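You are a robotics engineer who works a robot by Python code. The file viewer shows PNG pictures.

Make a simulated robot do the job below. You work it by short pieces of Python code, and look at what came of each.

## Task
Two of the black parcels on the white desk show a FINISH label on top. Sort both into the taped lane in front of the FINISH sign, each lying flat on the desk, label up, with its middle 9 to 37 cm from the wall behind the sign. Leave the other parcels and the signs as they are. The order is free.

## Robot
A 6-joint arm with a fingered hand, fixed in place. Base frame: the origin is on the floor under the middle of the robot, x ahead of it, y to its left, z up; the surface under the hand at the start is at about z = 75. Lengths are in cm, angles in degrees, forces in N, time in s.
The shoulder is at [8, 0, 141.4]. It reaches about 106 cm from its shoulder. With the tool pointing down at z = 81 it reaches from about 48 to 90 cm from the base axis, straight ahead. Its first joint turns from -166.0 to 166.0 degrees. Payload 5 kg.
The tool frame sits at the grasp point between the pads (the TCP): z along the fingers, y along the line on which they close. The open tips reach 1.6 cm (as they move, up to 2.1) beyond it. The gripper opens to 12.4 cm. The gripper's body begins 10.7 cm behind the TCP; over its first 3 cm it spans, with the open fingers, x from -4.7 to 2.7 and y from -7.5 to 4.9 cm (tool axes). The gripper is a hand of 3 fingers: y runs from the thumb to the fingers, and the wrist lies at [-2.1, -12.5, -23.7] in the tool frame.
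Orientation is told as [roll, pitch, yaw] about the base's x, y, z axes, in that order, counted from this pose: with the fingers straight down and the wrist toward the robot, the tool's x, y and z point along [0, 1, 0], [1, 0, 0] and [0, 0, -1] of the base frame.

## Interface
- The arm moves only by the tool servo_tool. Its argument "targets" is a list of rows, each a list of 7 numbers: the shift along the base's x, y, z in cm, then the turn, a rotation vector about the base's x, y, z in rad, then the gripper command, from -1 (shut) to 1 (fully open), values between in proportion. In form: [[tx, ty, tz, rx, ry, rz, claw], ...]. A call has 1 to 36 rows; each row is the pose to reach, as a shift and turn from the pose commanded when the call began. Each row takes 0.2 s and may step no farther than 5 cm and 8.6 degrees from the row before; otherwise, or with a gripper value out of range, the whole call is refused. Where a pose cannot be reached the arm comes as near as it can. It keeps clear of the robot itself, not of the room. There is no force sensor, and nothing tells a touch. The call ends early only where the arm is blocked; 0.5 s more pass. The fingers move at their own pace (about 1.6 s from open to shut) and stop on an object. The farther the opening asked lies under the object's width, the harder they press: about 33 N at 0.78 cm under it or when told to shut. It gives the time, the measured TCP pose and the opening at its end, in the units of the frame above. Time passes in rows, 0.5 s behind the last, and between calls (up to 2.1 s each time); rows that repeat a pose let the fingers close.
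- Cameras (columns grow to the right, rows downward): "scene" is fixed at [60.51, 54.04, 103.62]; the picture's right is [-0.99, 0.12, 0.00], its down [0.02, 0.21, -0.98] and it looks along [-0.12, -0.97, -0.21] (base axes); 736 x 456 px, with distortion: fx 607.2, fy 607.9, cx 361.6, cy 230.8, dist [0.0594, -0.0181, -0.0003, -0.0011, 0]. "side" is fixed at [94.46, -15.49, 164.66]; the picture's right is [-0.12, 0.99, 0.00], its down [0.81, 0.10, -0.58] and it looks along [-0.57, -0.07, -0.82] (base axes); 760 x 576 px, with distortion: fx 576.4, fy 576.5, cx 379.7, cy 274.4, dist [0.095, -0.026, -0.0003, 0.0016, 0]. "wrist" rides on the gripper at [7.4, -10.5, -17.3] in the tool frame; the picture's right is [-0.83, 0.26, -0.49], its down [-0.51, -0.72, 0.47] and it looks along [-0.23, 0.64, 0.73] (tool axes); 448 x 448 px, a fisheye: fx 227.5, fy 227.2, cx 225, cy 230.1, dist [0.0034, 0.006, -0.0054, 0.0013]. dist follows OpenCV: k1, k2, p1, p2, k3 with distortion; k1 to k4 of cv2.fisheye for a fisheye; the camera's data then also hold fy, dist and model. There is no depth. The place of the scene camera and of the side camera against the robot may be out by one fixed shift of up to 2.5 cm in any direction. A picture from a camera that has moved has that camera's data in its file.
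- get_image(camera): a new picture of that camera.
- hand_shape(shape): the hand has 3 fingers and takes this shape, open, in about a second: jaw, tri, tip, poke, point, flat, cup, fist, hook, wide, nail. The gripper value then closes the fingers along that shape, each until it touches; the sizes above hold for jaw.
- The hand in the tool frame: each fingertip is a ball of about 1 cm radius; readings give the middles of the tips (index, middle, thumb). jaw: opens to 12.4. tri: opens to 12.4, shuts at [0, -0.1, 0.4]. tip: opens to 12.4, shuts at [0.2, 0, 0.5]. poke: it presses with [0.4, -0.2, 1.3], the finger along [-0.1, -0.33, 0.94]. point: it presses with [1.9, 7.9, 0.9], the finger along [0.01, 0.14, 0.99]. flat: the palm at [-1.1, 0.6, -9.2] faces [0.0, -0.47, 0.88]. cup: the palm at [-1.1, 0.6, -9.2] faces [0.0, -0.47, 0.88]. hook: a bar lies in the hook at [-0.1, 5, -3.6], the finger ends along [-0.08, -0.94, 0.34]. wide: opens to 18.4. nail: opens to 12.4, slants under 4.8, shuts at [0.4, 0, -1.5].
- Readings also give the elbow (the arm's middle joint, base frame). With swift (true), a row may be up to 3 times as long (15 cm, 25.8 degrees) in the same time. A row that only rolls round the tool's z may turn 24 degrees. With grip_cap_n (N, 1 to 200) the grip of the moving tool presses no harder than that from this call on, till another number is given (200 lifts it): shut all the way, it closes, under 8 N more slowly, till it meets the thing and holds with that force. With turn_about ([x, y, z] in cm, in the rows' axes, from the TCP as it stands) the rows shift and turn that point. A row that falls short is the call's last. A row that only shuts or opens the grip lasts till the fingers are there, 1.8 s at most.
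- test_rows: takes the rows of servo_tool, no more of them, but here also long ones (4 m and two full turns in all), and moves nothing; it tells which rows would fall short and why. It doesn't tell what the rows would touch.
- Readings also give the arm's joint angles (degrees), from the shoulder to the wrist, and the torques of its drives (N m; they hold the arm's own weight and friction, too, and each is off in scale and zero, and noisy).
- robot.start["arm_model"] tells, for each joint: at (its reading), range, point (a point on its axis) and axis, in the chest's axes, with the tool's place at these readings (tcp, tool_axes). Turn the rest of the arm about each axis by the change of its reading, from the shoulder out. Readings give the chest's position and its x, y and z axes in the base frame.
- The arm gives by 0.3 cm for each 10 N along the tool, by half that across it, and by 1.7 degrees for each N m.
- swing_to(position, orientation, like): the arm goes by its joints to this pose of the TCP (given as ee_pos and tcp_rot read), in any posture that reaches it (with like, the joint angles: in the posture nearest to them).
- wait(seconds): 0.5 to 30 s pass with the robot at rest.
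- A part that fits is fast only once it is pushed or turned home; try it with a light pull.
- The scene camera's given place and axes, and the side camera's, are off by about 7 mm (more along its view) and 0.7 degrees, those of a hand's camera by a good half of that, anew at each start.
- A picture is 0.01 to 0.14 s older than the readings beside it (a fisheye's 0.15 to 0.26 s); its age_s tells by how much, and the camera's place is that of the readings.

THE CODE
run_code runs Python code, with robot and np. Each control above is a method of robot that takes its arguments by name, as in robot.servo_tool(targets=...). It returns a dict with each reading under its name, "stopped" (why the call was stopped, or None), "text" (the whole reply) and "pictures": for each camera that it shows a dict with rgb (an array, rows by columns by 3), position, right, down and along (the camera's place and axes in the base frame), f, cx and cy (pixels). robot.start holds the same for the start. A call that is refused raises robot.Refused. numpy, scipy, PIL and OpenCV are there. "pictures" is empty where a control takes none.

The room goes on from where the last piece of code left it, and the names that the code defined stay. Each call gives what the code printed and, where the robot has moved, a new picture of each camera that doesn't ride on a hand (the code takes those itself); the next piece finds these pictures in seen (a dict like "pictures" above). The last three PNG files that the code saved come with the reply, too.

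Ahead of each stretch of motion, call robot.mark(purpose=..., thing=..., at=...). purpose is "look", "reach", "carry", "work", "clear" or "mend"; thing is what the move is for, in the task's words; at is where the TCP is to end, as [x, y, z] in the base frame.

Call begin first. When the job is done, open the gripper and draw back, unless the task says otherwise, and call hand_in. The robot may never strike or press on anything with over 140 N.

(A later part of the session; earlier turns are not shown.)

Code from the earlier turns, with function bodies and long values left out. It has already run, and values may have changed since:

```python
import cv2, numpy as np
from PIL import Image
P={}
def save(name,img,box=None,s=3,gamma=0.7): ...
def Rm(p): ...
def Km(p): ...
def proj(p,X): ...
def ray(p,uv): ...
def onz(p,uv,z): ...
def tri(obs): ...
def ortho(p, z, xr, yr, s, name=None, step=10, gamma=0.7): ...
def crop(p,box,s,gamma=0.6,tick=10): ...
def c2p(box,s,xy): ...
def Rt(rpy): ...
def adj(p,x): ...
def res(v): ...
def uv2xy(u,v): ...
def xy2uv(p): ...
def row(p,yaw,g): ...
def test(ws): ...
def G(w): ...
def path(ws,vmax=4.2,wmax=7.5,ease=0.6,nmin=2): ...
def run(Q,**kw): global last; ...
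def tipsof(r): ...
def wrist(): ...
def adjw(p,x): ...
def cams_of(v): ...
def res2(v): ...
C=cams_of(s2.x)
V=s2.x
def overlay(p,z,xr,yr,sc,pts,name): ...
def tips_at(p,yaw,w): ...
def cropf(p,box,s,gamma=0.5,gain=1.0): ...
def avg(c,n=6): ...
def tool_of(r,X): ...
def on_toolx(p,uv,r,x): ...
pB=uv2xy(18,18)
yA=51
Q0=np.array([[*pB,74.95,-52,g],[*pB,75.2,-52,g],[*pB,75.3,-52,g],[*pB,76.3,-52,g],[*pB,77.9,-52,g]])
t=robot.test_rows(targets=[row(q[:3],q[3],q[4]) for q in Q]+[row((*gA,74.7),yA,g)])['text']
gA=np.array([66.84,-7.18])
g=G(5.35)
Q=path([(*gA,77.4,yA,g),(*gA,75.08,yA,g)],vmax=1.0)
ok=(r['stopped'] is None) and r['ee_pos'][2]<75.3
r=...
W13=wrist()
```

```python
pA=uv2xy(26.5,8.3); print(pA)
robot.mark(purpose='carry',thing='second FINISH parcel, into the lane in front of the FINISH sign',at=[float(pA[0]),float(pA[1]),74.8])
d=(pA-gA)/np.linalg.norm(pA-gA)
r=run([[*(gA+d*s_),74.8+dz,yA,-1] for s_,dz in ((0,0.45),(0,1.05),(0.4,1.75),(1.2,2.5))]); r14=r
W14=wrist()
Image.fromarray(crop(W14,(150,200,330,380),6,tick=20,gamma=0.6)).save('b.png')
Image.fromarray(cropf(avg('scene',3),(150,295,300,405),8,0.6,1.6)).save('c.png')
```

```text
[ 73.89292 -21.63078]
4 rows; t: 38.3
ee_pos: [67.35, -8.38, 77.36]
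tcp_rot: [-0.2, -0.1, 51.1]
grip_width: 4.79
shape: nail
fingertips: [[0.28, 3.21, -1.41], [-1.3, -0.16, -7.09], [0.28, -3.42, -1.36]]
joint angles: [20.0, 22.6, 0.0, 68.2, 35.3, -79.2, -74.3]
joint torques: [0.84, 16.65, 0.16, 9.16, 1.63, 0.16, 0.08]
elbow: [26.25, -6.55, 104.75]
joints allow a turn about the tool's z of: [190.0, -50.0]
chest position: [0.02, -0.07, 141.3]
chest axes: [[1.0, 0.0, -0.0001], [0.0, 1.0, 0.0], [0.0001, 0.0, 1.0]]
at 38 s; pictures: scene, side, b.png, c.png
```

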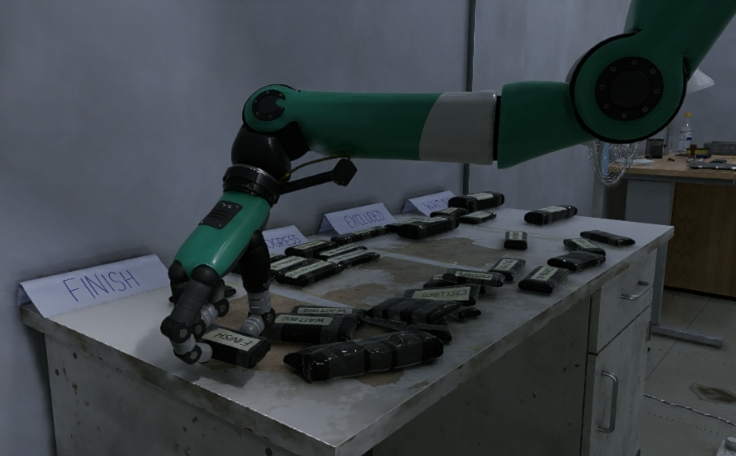

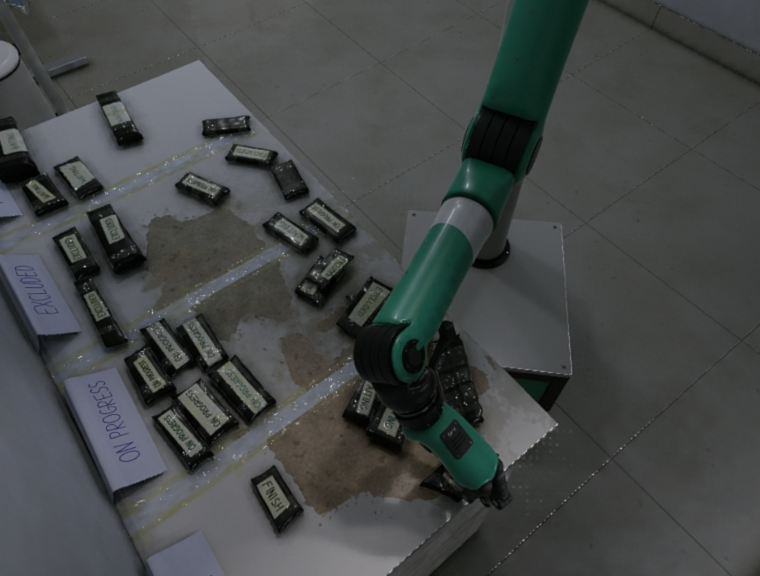

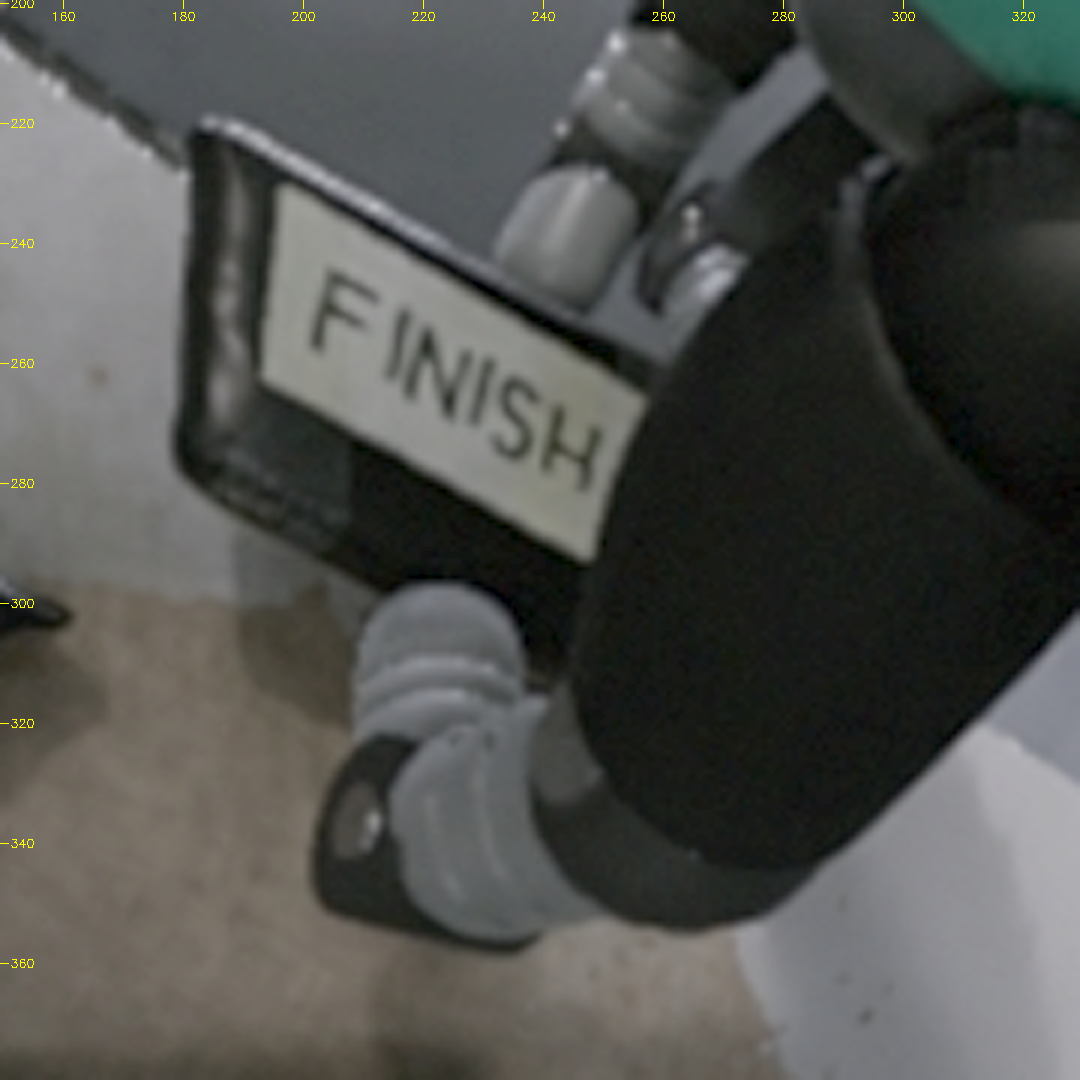

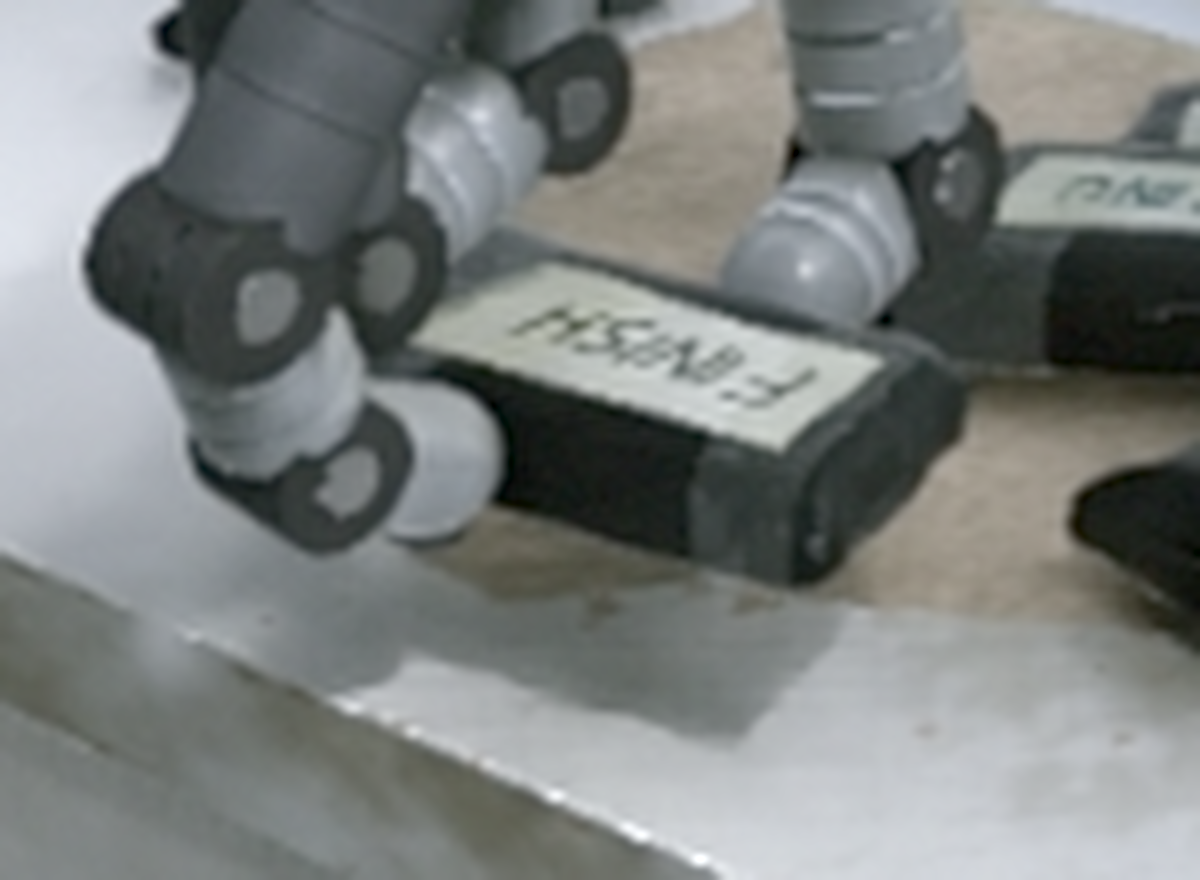

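```python
def rot2(a): a=np.radians(a); return np.array([[np.cos(a),-np.sin(a)],[np.sin(a),np.cos(a)]])
cornA=(np.array([(63.6,-1.6),(62.0,-6.3),(69.3,-12.6),(71.1,-6.9)])-[66.84,-7.28])@rot2(51.1)
pA=uv2xy(26.5,8.3); yP=28
out=pA+cornA@rot2(yP).T
hand=pA+np.array([(-7.3,-1.2),(-7.3,1.4),(7.3,1.4),(7.3,-1.2)])@rot2(yP).T
sd=dict(C['side']); sd['rgb']=seen['side']['rgb']
xr,yr,sc=(55,88),(-48,-5),26
im=ortho(sd,75.8,xr,yr,sc,step=5)
for poly,col in((out,(255,0,0)),(hand,(0,0,255))):
    cv2.polylines(im,[np.array([[(yr[1]-p[1])*sc,(xr[1]-p[0])*sc] for p in poly],np.int32)],True,col,2)
Image.fromarray(im).save('a.png')
print([np.round(xy2uv(p),1) for p in out])
```

```text
[array([31.6,  4.2]), array([31.4,  9.2]), array([22.2, 12.3]), array([22.7,  6.4])]
at 38 s; pictures: a.png
```

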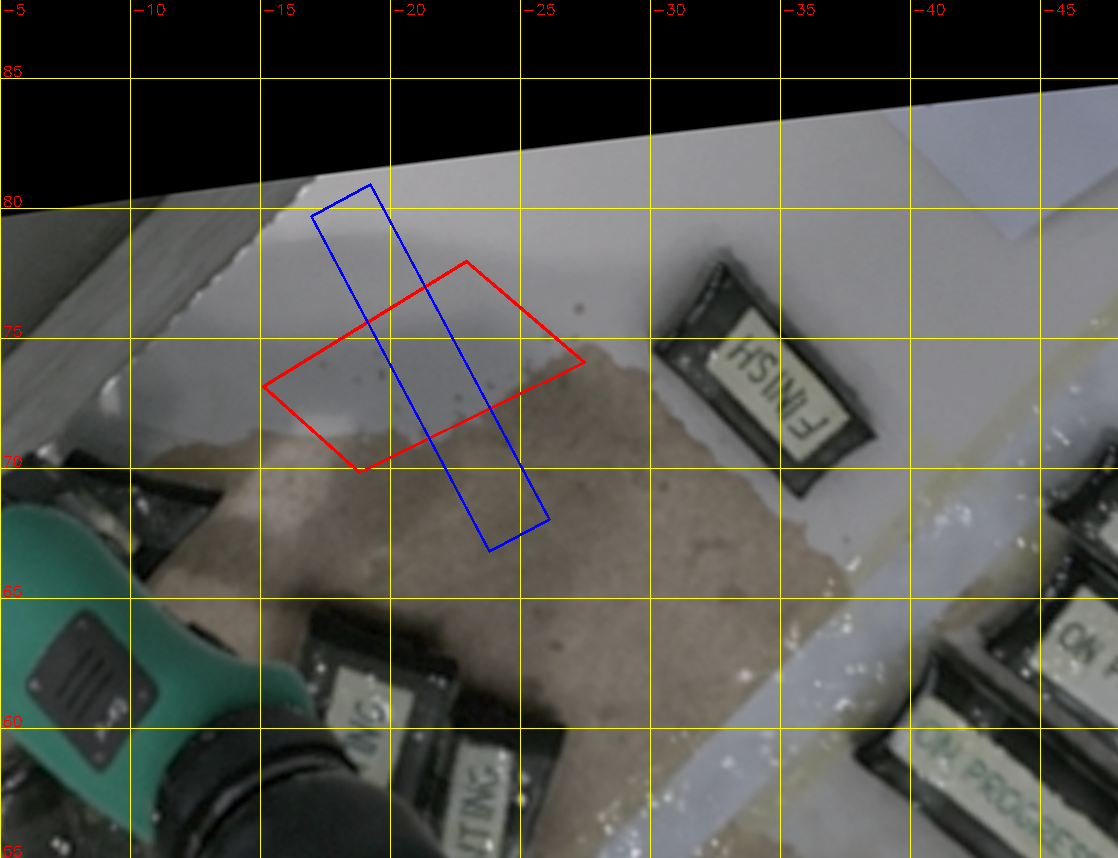

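```python
pA=np.array([73.5,-21.9]); yP=28
Q=path([(69.6,-13.0,78.4,43,-1),(pA[0]-0.8,pA[1]+1.6,77.6,30,-1)],vmax=2.8,wmax=6,ease=0.4)
Q=np.vstack([Q,[[pA[0]-0.1,pA[1]+0.2,76.4,yP,-1],[*pA,75.4,yP,-1],[*pA,74.8,yP,-1]]])
t=robot.test_rows(targets=[row(q[:3],q[3],q[4]) for q in Q])['text']; print(t)
if t.startswith('every row'):
    robot.mark(purpose='carry',thing='second FINISH parcel, into the lane in front of the FINISH sign',at=[float(pA[0]),float(pA[1]),74.8])
    r=run(Q); r15=r
    W15=wrist()
    Image.fromarray(crop(W15,(130,180,350,400),5,tick=20,gamma=0.6)).save('b.png')
    Image.fromarray(cropf(avg('scene',3),(110,255,280,375),7,0.6,1.6)).save('c.png')
```

```text
every row is in reach
fingertips at the last pose, as now bent (base frame): [[76.3, -20.1, 76.2], [73.9, -23.2, 81.9], [70.2, -23.3, 76.2]]
9 rows; t: 40.5
ee_pos: [73.49, -22.08, 74.72]
tcp_rot: [0.2, 0.1, 28.1]
grip_width: 4.68
shape: nail
fingertips: [[0.25, 3.48, -1.35], [-1.3, -0.16, -7.09], [0.32, -3.4, -1.56]]
joint angles: [28.2, 36.7, 0.0, 40.7, 35.2, -60.2, -69.5]
joint torques: [0.45, 20.66, 0.35, 9.2, 1.66, 0.35, 0.01]
elbow: [33.01, -13.22, 110.64]
joints allow a turn about the tool's z of: [120.0, -10.0]
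chest position: [0.01, -0.07, 141.3]
chest axes: [[1.0, 0.0, 0.0], [0.0, 1.0, 0.0], [0.0, 0.0, 1.0]]
at 40 s; pictures: scene, side, b.png, c.png
```

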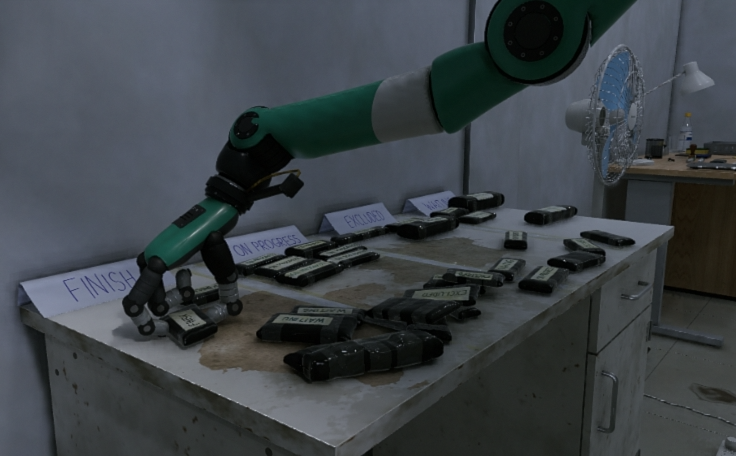

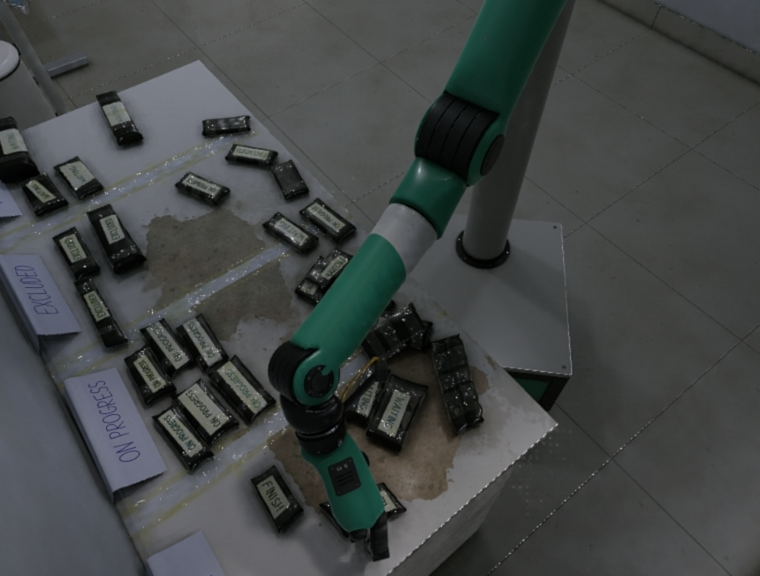

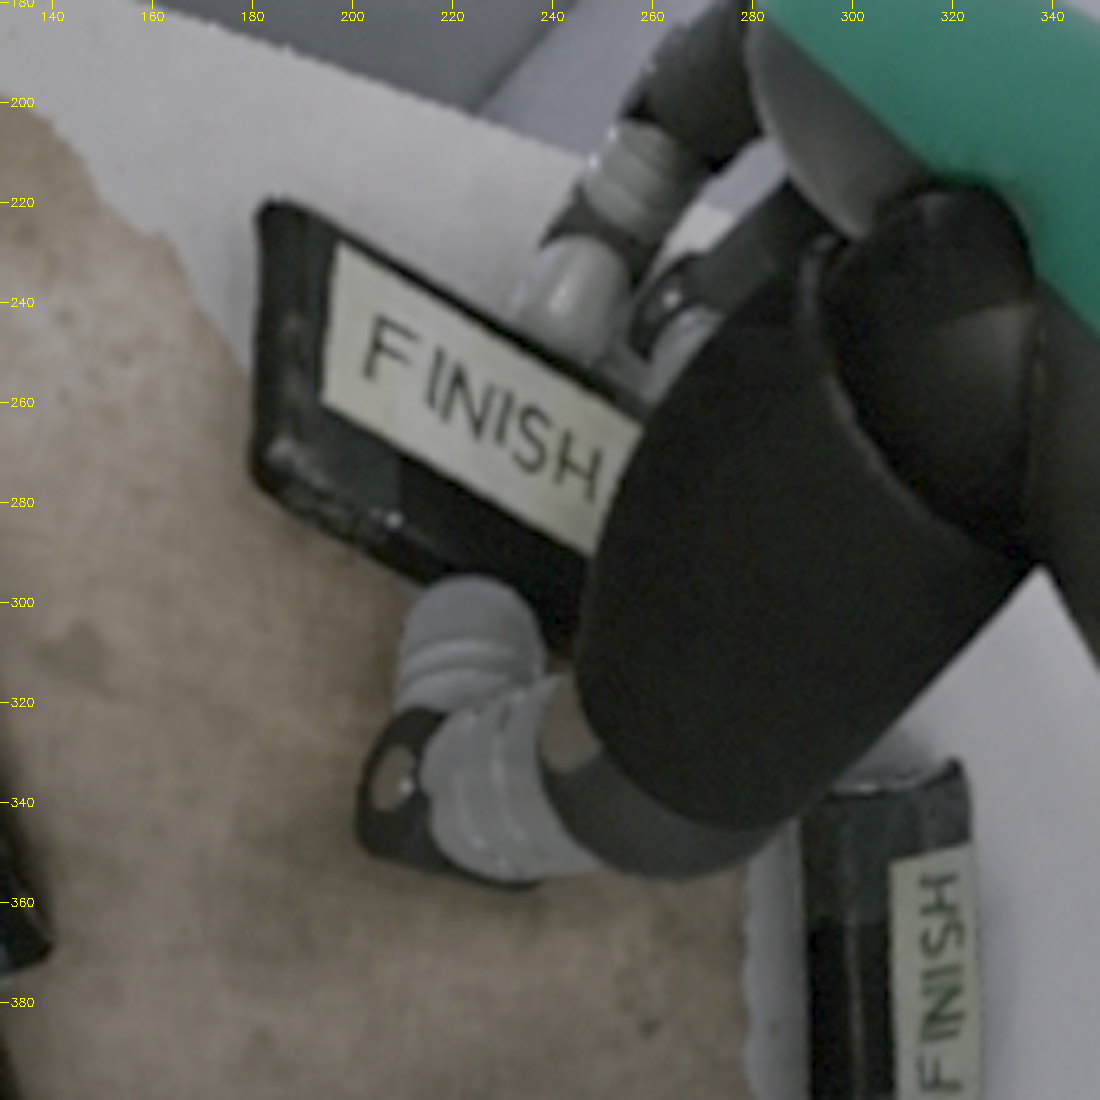

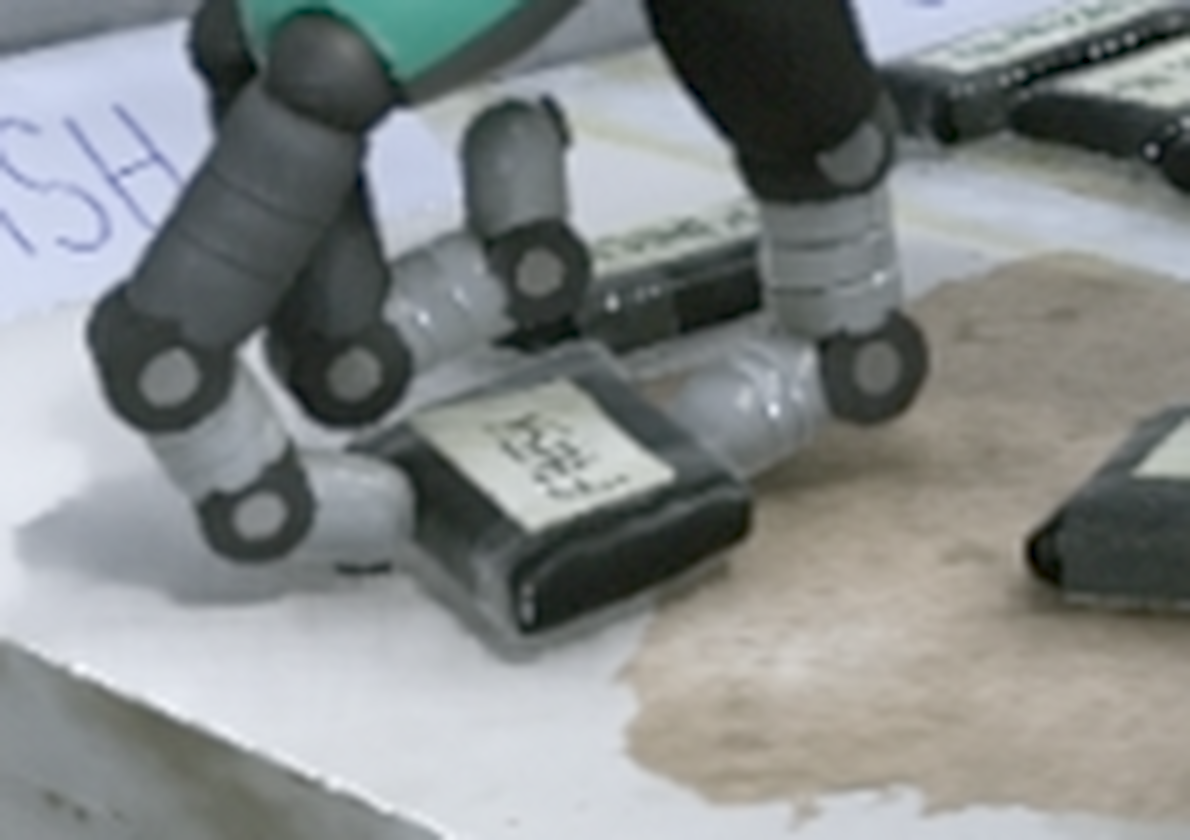

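```python
robot.mark(purpose='clear',thing='second FINISH parcel in the lane',at=[60.0,-21.0,92.0])
Q0=np.array([[*pA,75.0,yP,G(5.5)],[*pA,75.5,yP,G(6.2)],[*pA,76.0,yP,G(6.2)],[*pA,77.2,yP,G(6.2)],[*pA,79.0,yP,G(6.2)],
 [pA[0]-0.8,pA[1],81.6,yP-1,G(7.5)],[71.0,-21.8,84.4,25,G(9.5)],[68.4,-21.6,87.0,22,G(11.5)],[65.4,-21.4,89.2,19,1],[62.8,-21.2,90.7,16.5,1],[61.0,-21.05,91.6,15.3,1],[60,-21,92,15,1]])
r=run(Q0,grip_cap_n=200)
sd=avg('side',4); sd['rgb']=sd['rgb'].astype(np.uint8)
ortho(sd,75.8,(55,100),(-60,-5),22,'a.png',step=5)
a=P['side']['rgb'].astype(np.float32); b=sd['rgb'].astype(np.float32)
dif=np.abs(cv2.GaussianBlur(a,(0,0),1).mean(2)-cv2.GaussianBlur(b,(0,0),1).mean(2))
Image.fromarray(cv2.resize(np.hstack([np.clip(b*1.5,0,255),np.repeat(np.clip(dif*4,0,255)[...,None],3,2)]).astype(np.uint8),None,fx=1.1,fy=1.1)).save('b.png')
sc_=avg('scene',4)
a=P['scene']['rgb'].astype(np.float32); b=sc_['rgb']
dif=np.abs(cv2.GaussianBlur(a,(0,0),1).mean(2)-cv2.GaussianBlur(b,(0,0),1).mean(2))
Image.fromarray(cv2.resize(np.vstack([np.clip(b*1.5,0,255)[170:420],np.repeat(np.clip(dif*4,0,255)[...,None],3,2)[170:420]]).astype(np.uint8),None,fx=2,fy=2,interpolation=cv2.INTER_CUBIC)).save('c.png')
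```

```text
12 rows; t: 43.4
ee_pos: [60.01, -20.98, 92.01]
tcp_rot: [-0.1, -0.2, 14.8]
grip_width: 11.87
shape: nail
fingertips: [[0.01, 7.16, 0.34], [-1.37, -0.45, -5.68], [-0.02, -7.2, 0.26]]
joint angles: [33.1, 13.9, 0.0, 103.9, 26.7, -90.7, -41.1]
joint torques: [0.33, 14.16, 0.21, 9.16, 1.17, 0.77, 0.07]
elbow: [19.44, -7.55, 102.09]
joints allow a turn about the tool's z of: [120.0, -50.0]
chest position: [0.02, -0.08, 141.3]
chest axes: [[1.0, 0.0, -0.0001], [0.0, 1.0, 0.0001], [0.0001, -0.0001, 1.0]]
at 43 s; pictures: scene, side, a.png, b.png, c.png
```

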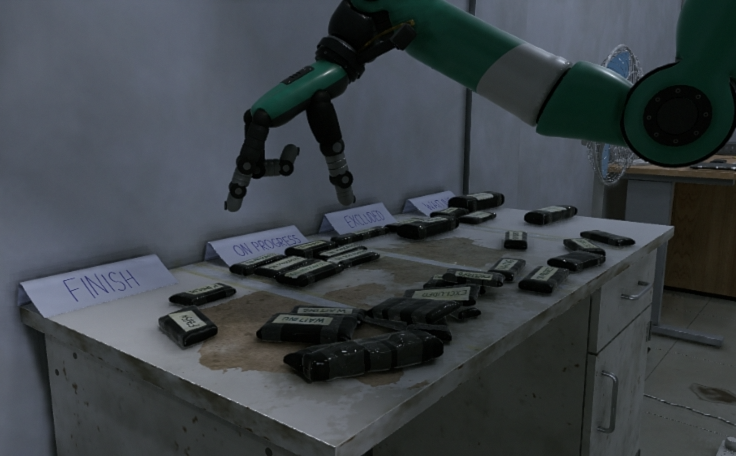

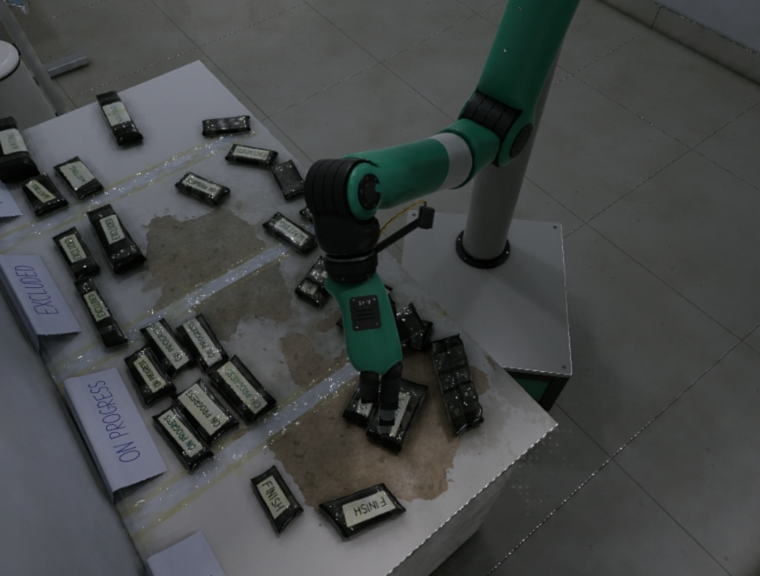

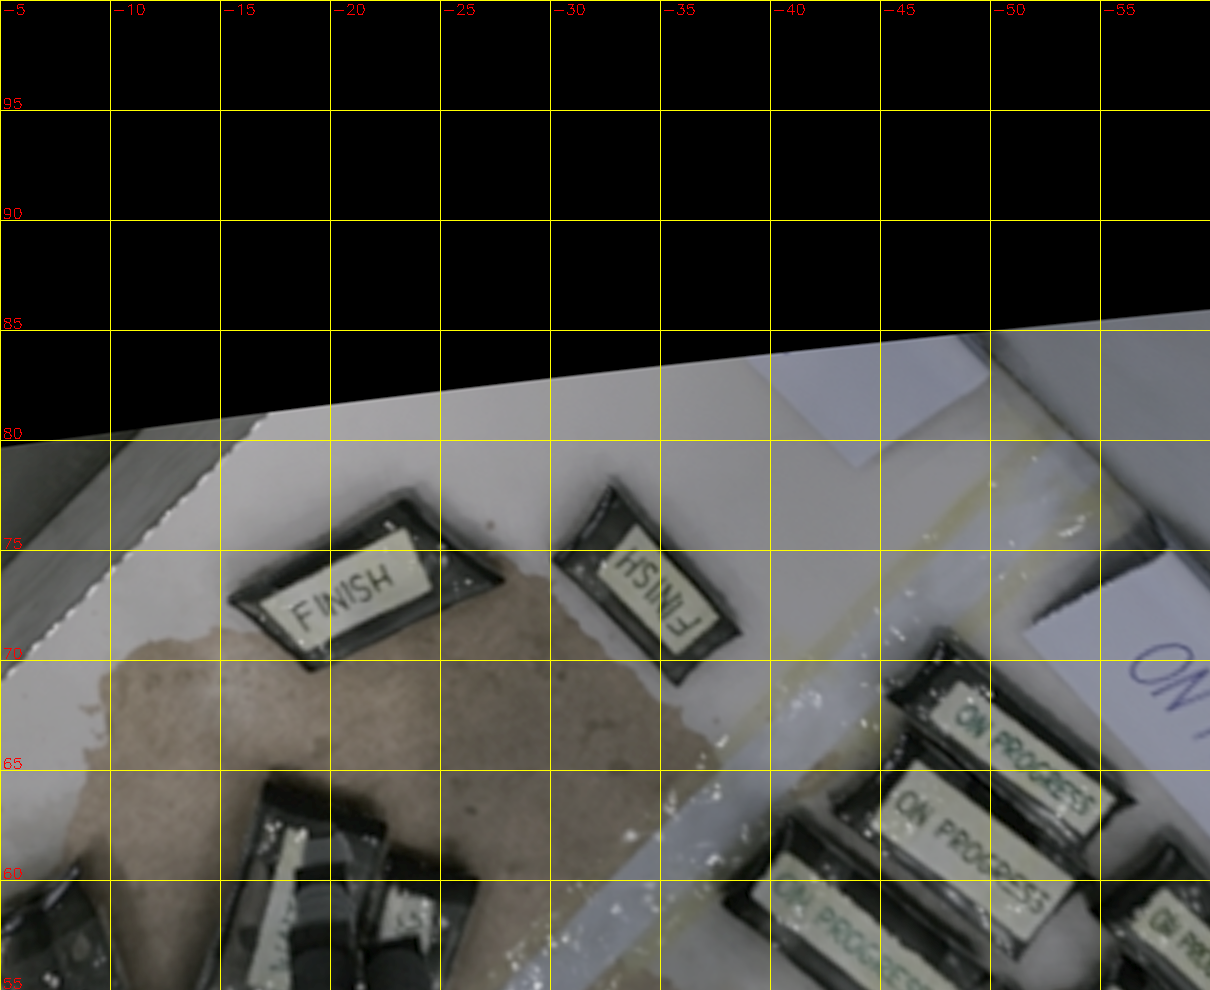

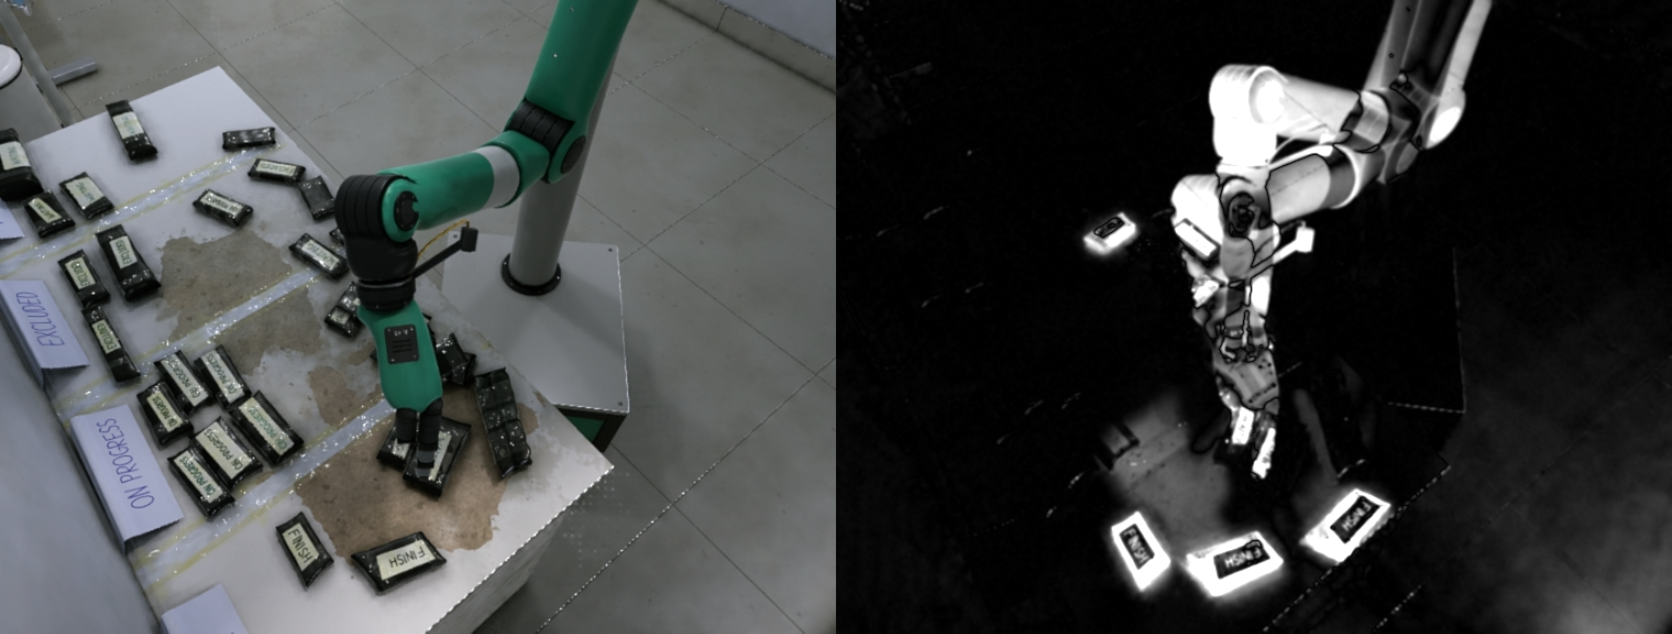

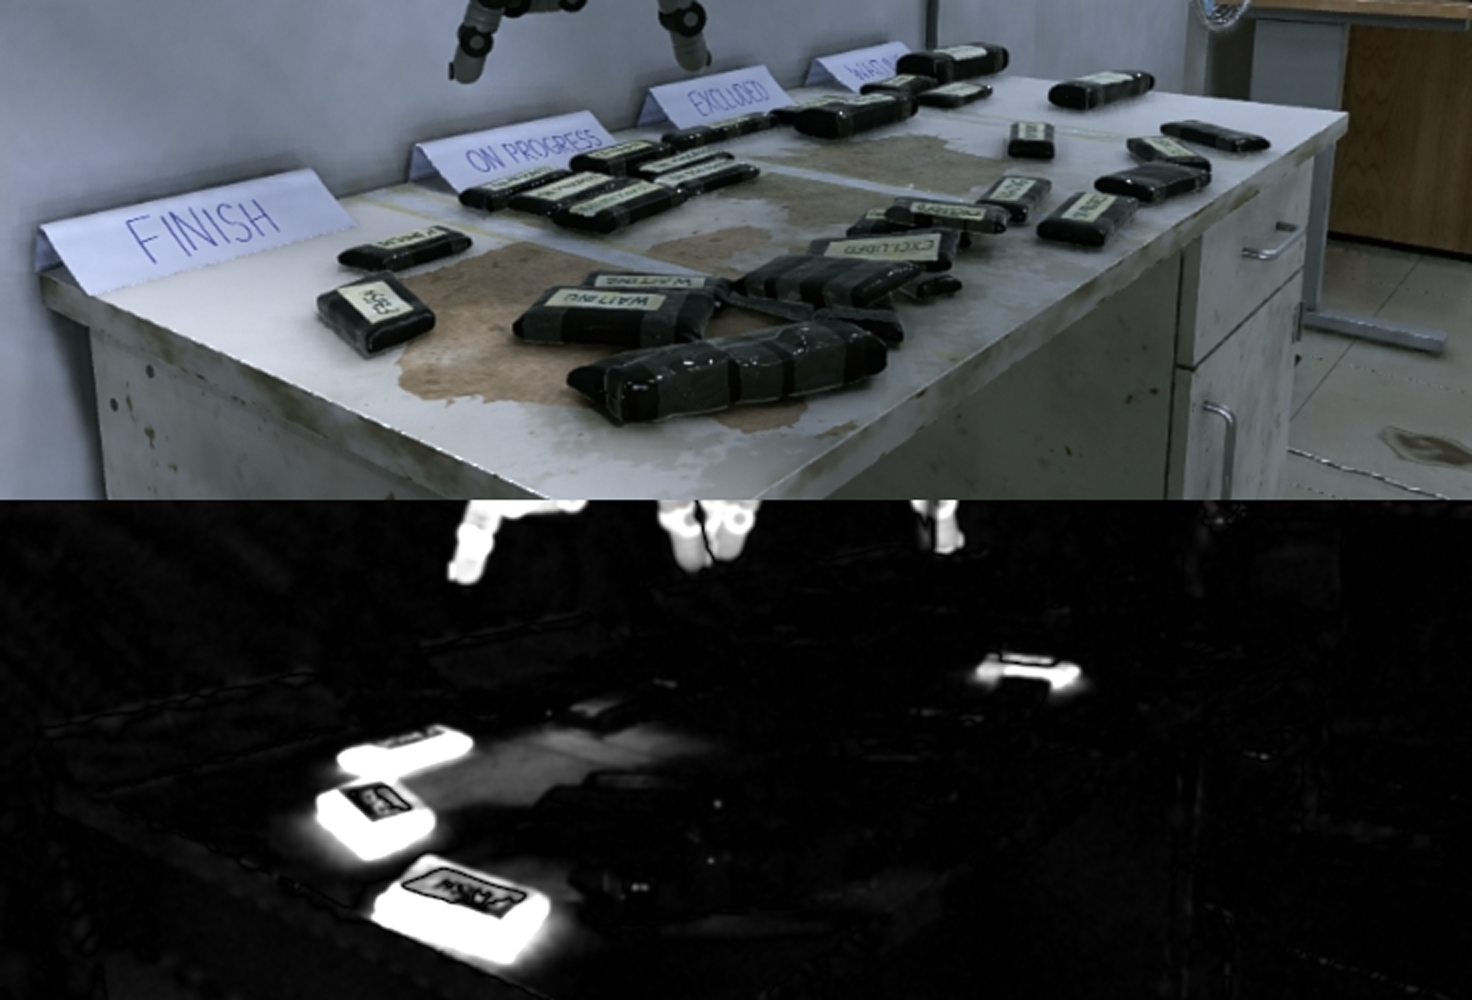

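Request:
hand_in()

```text
Handed in.
```

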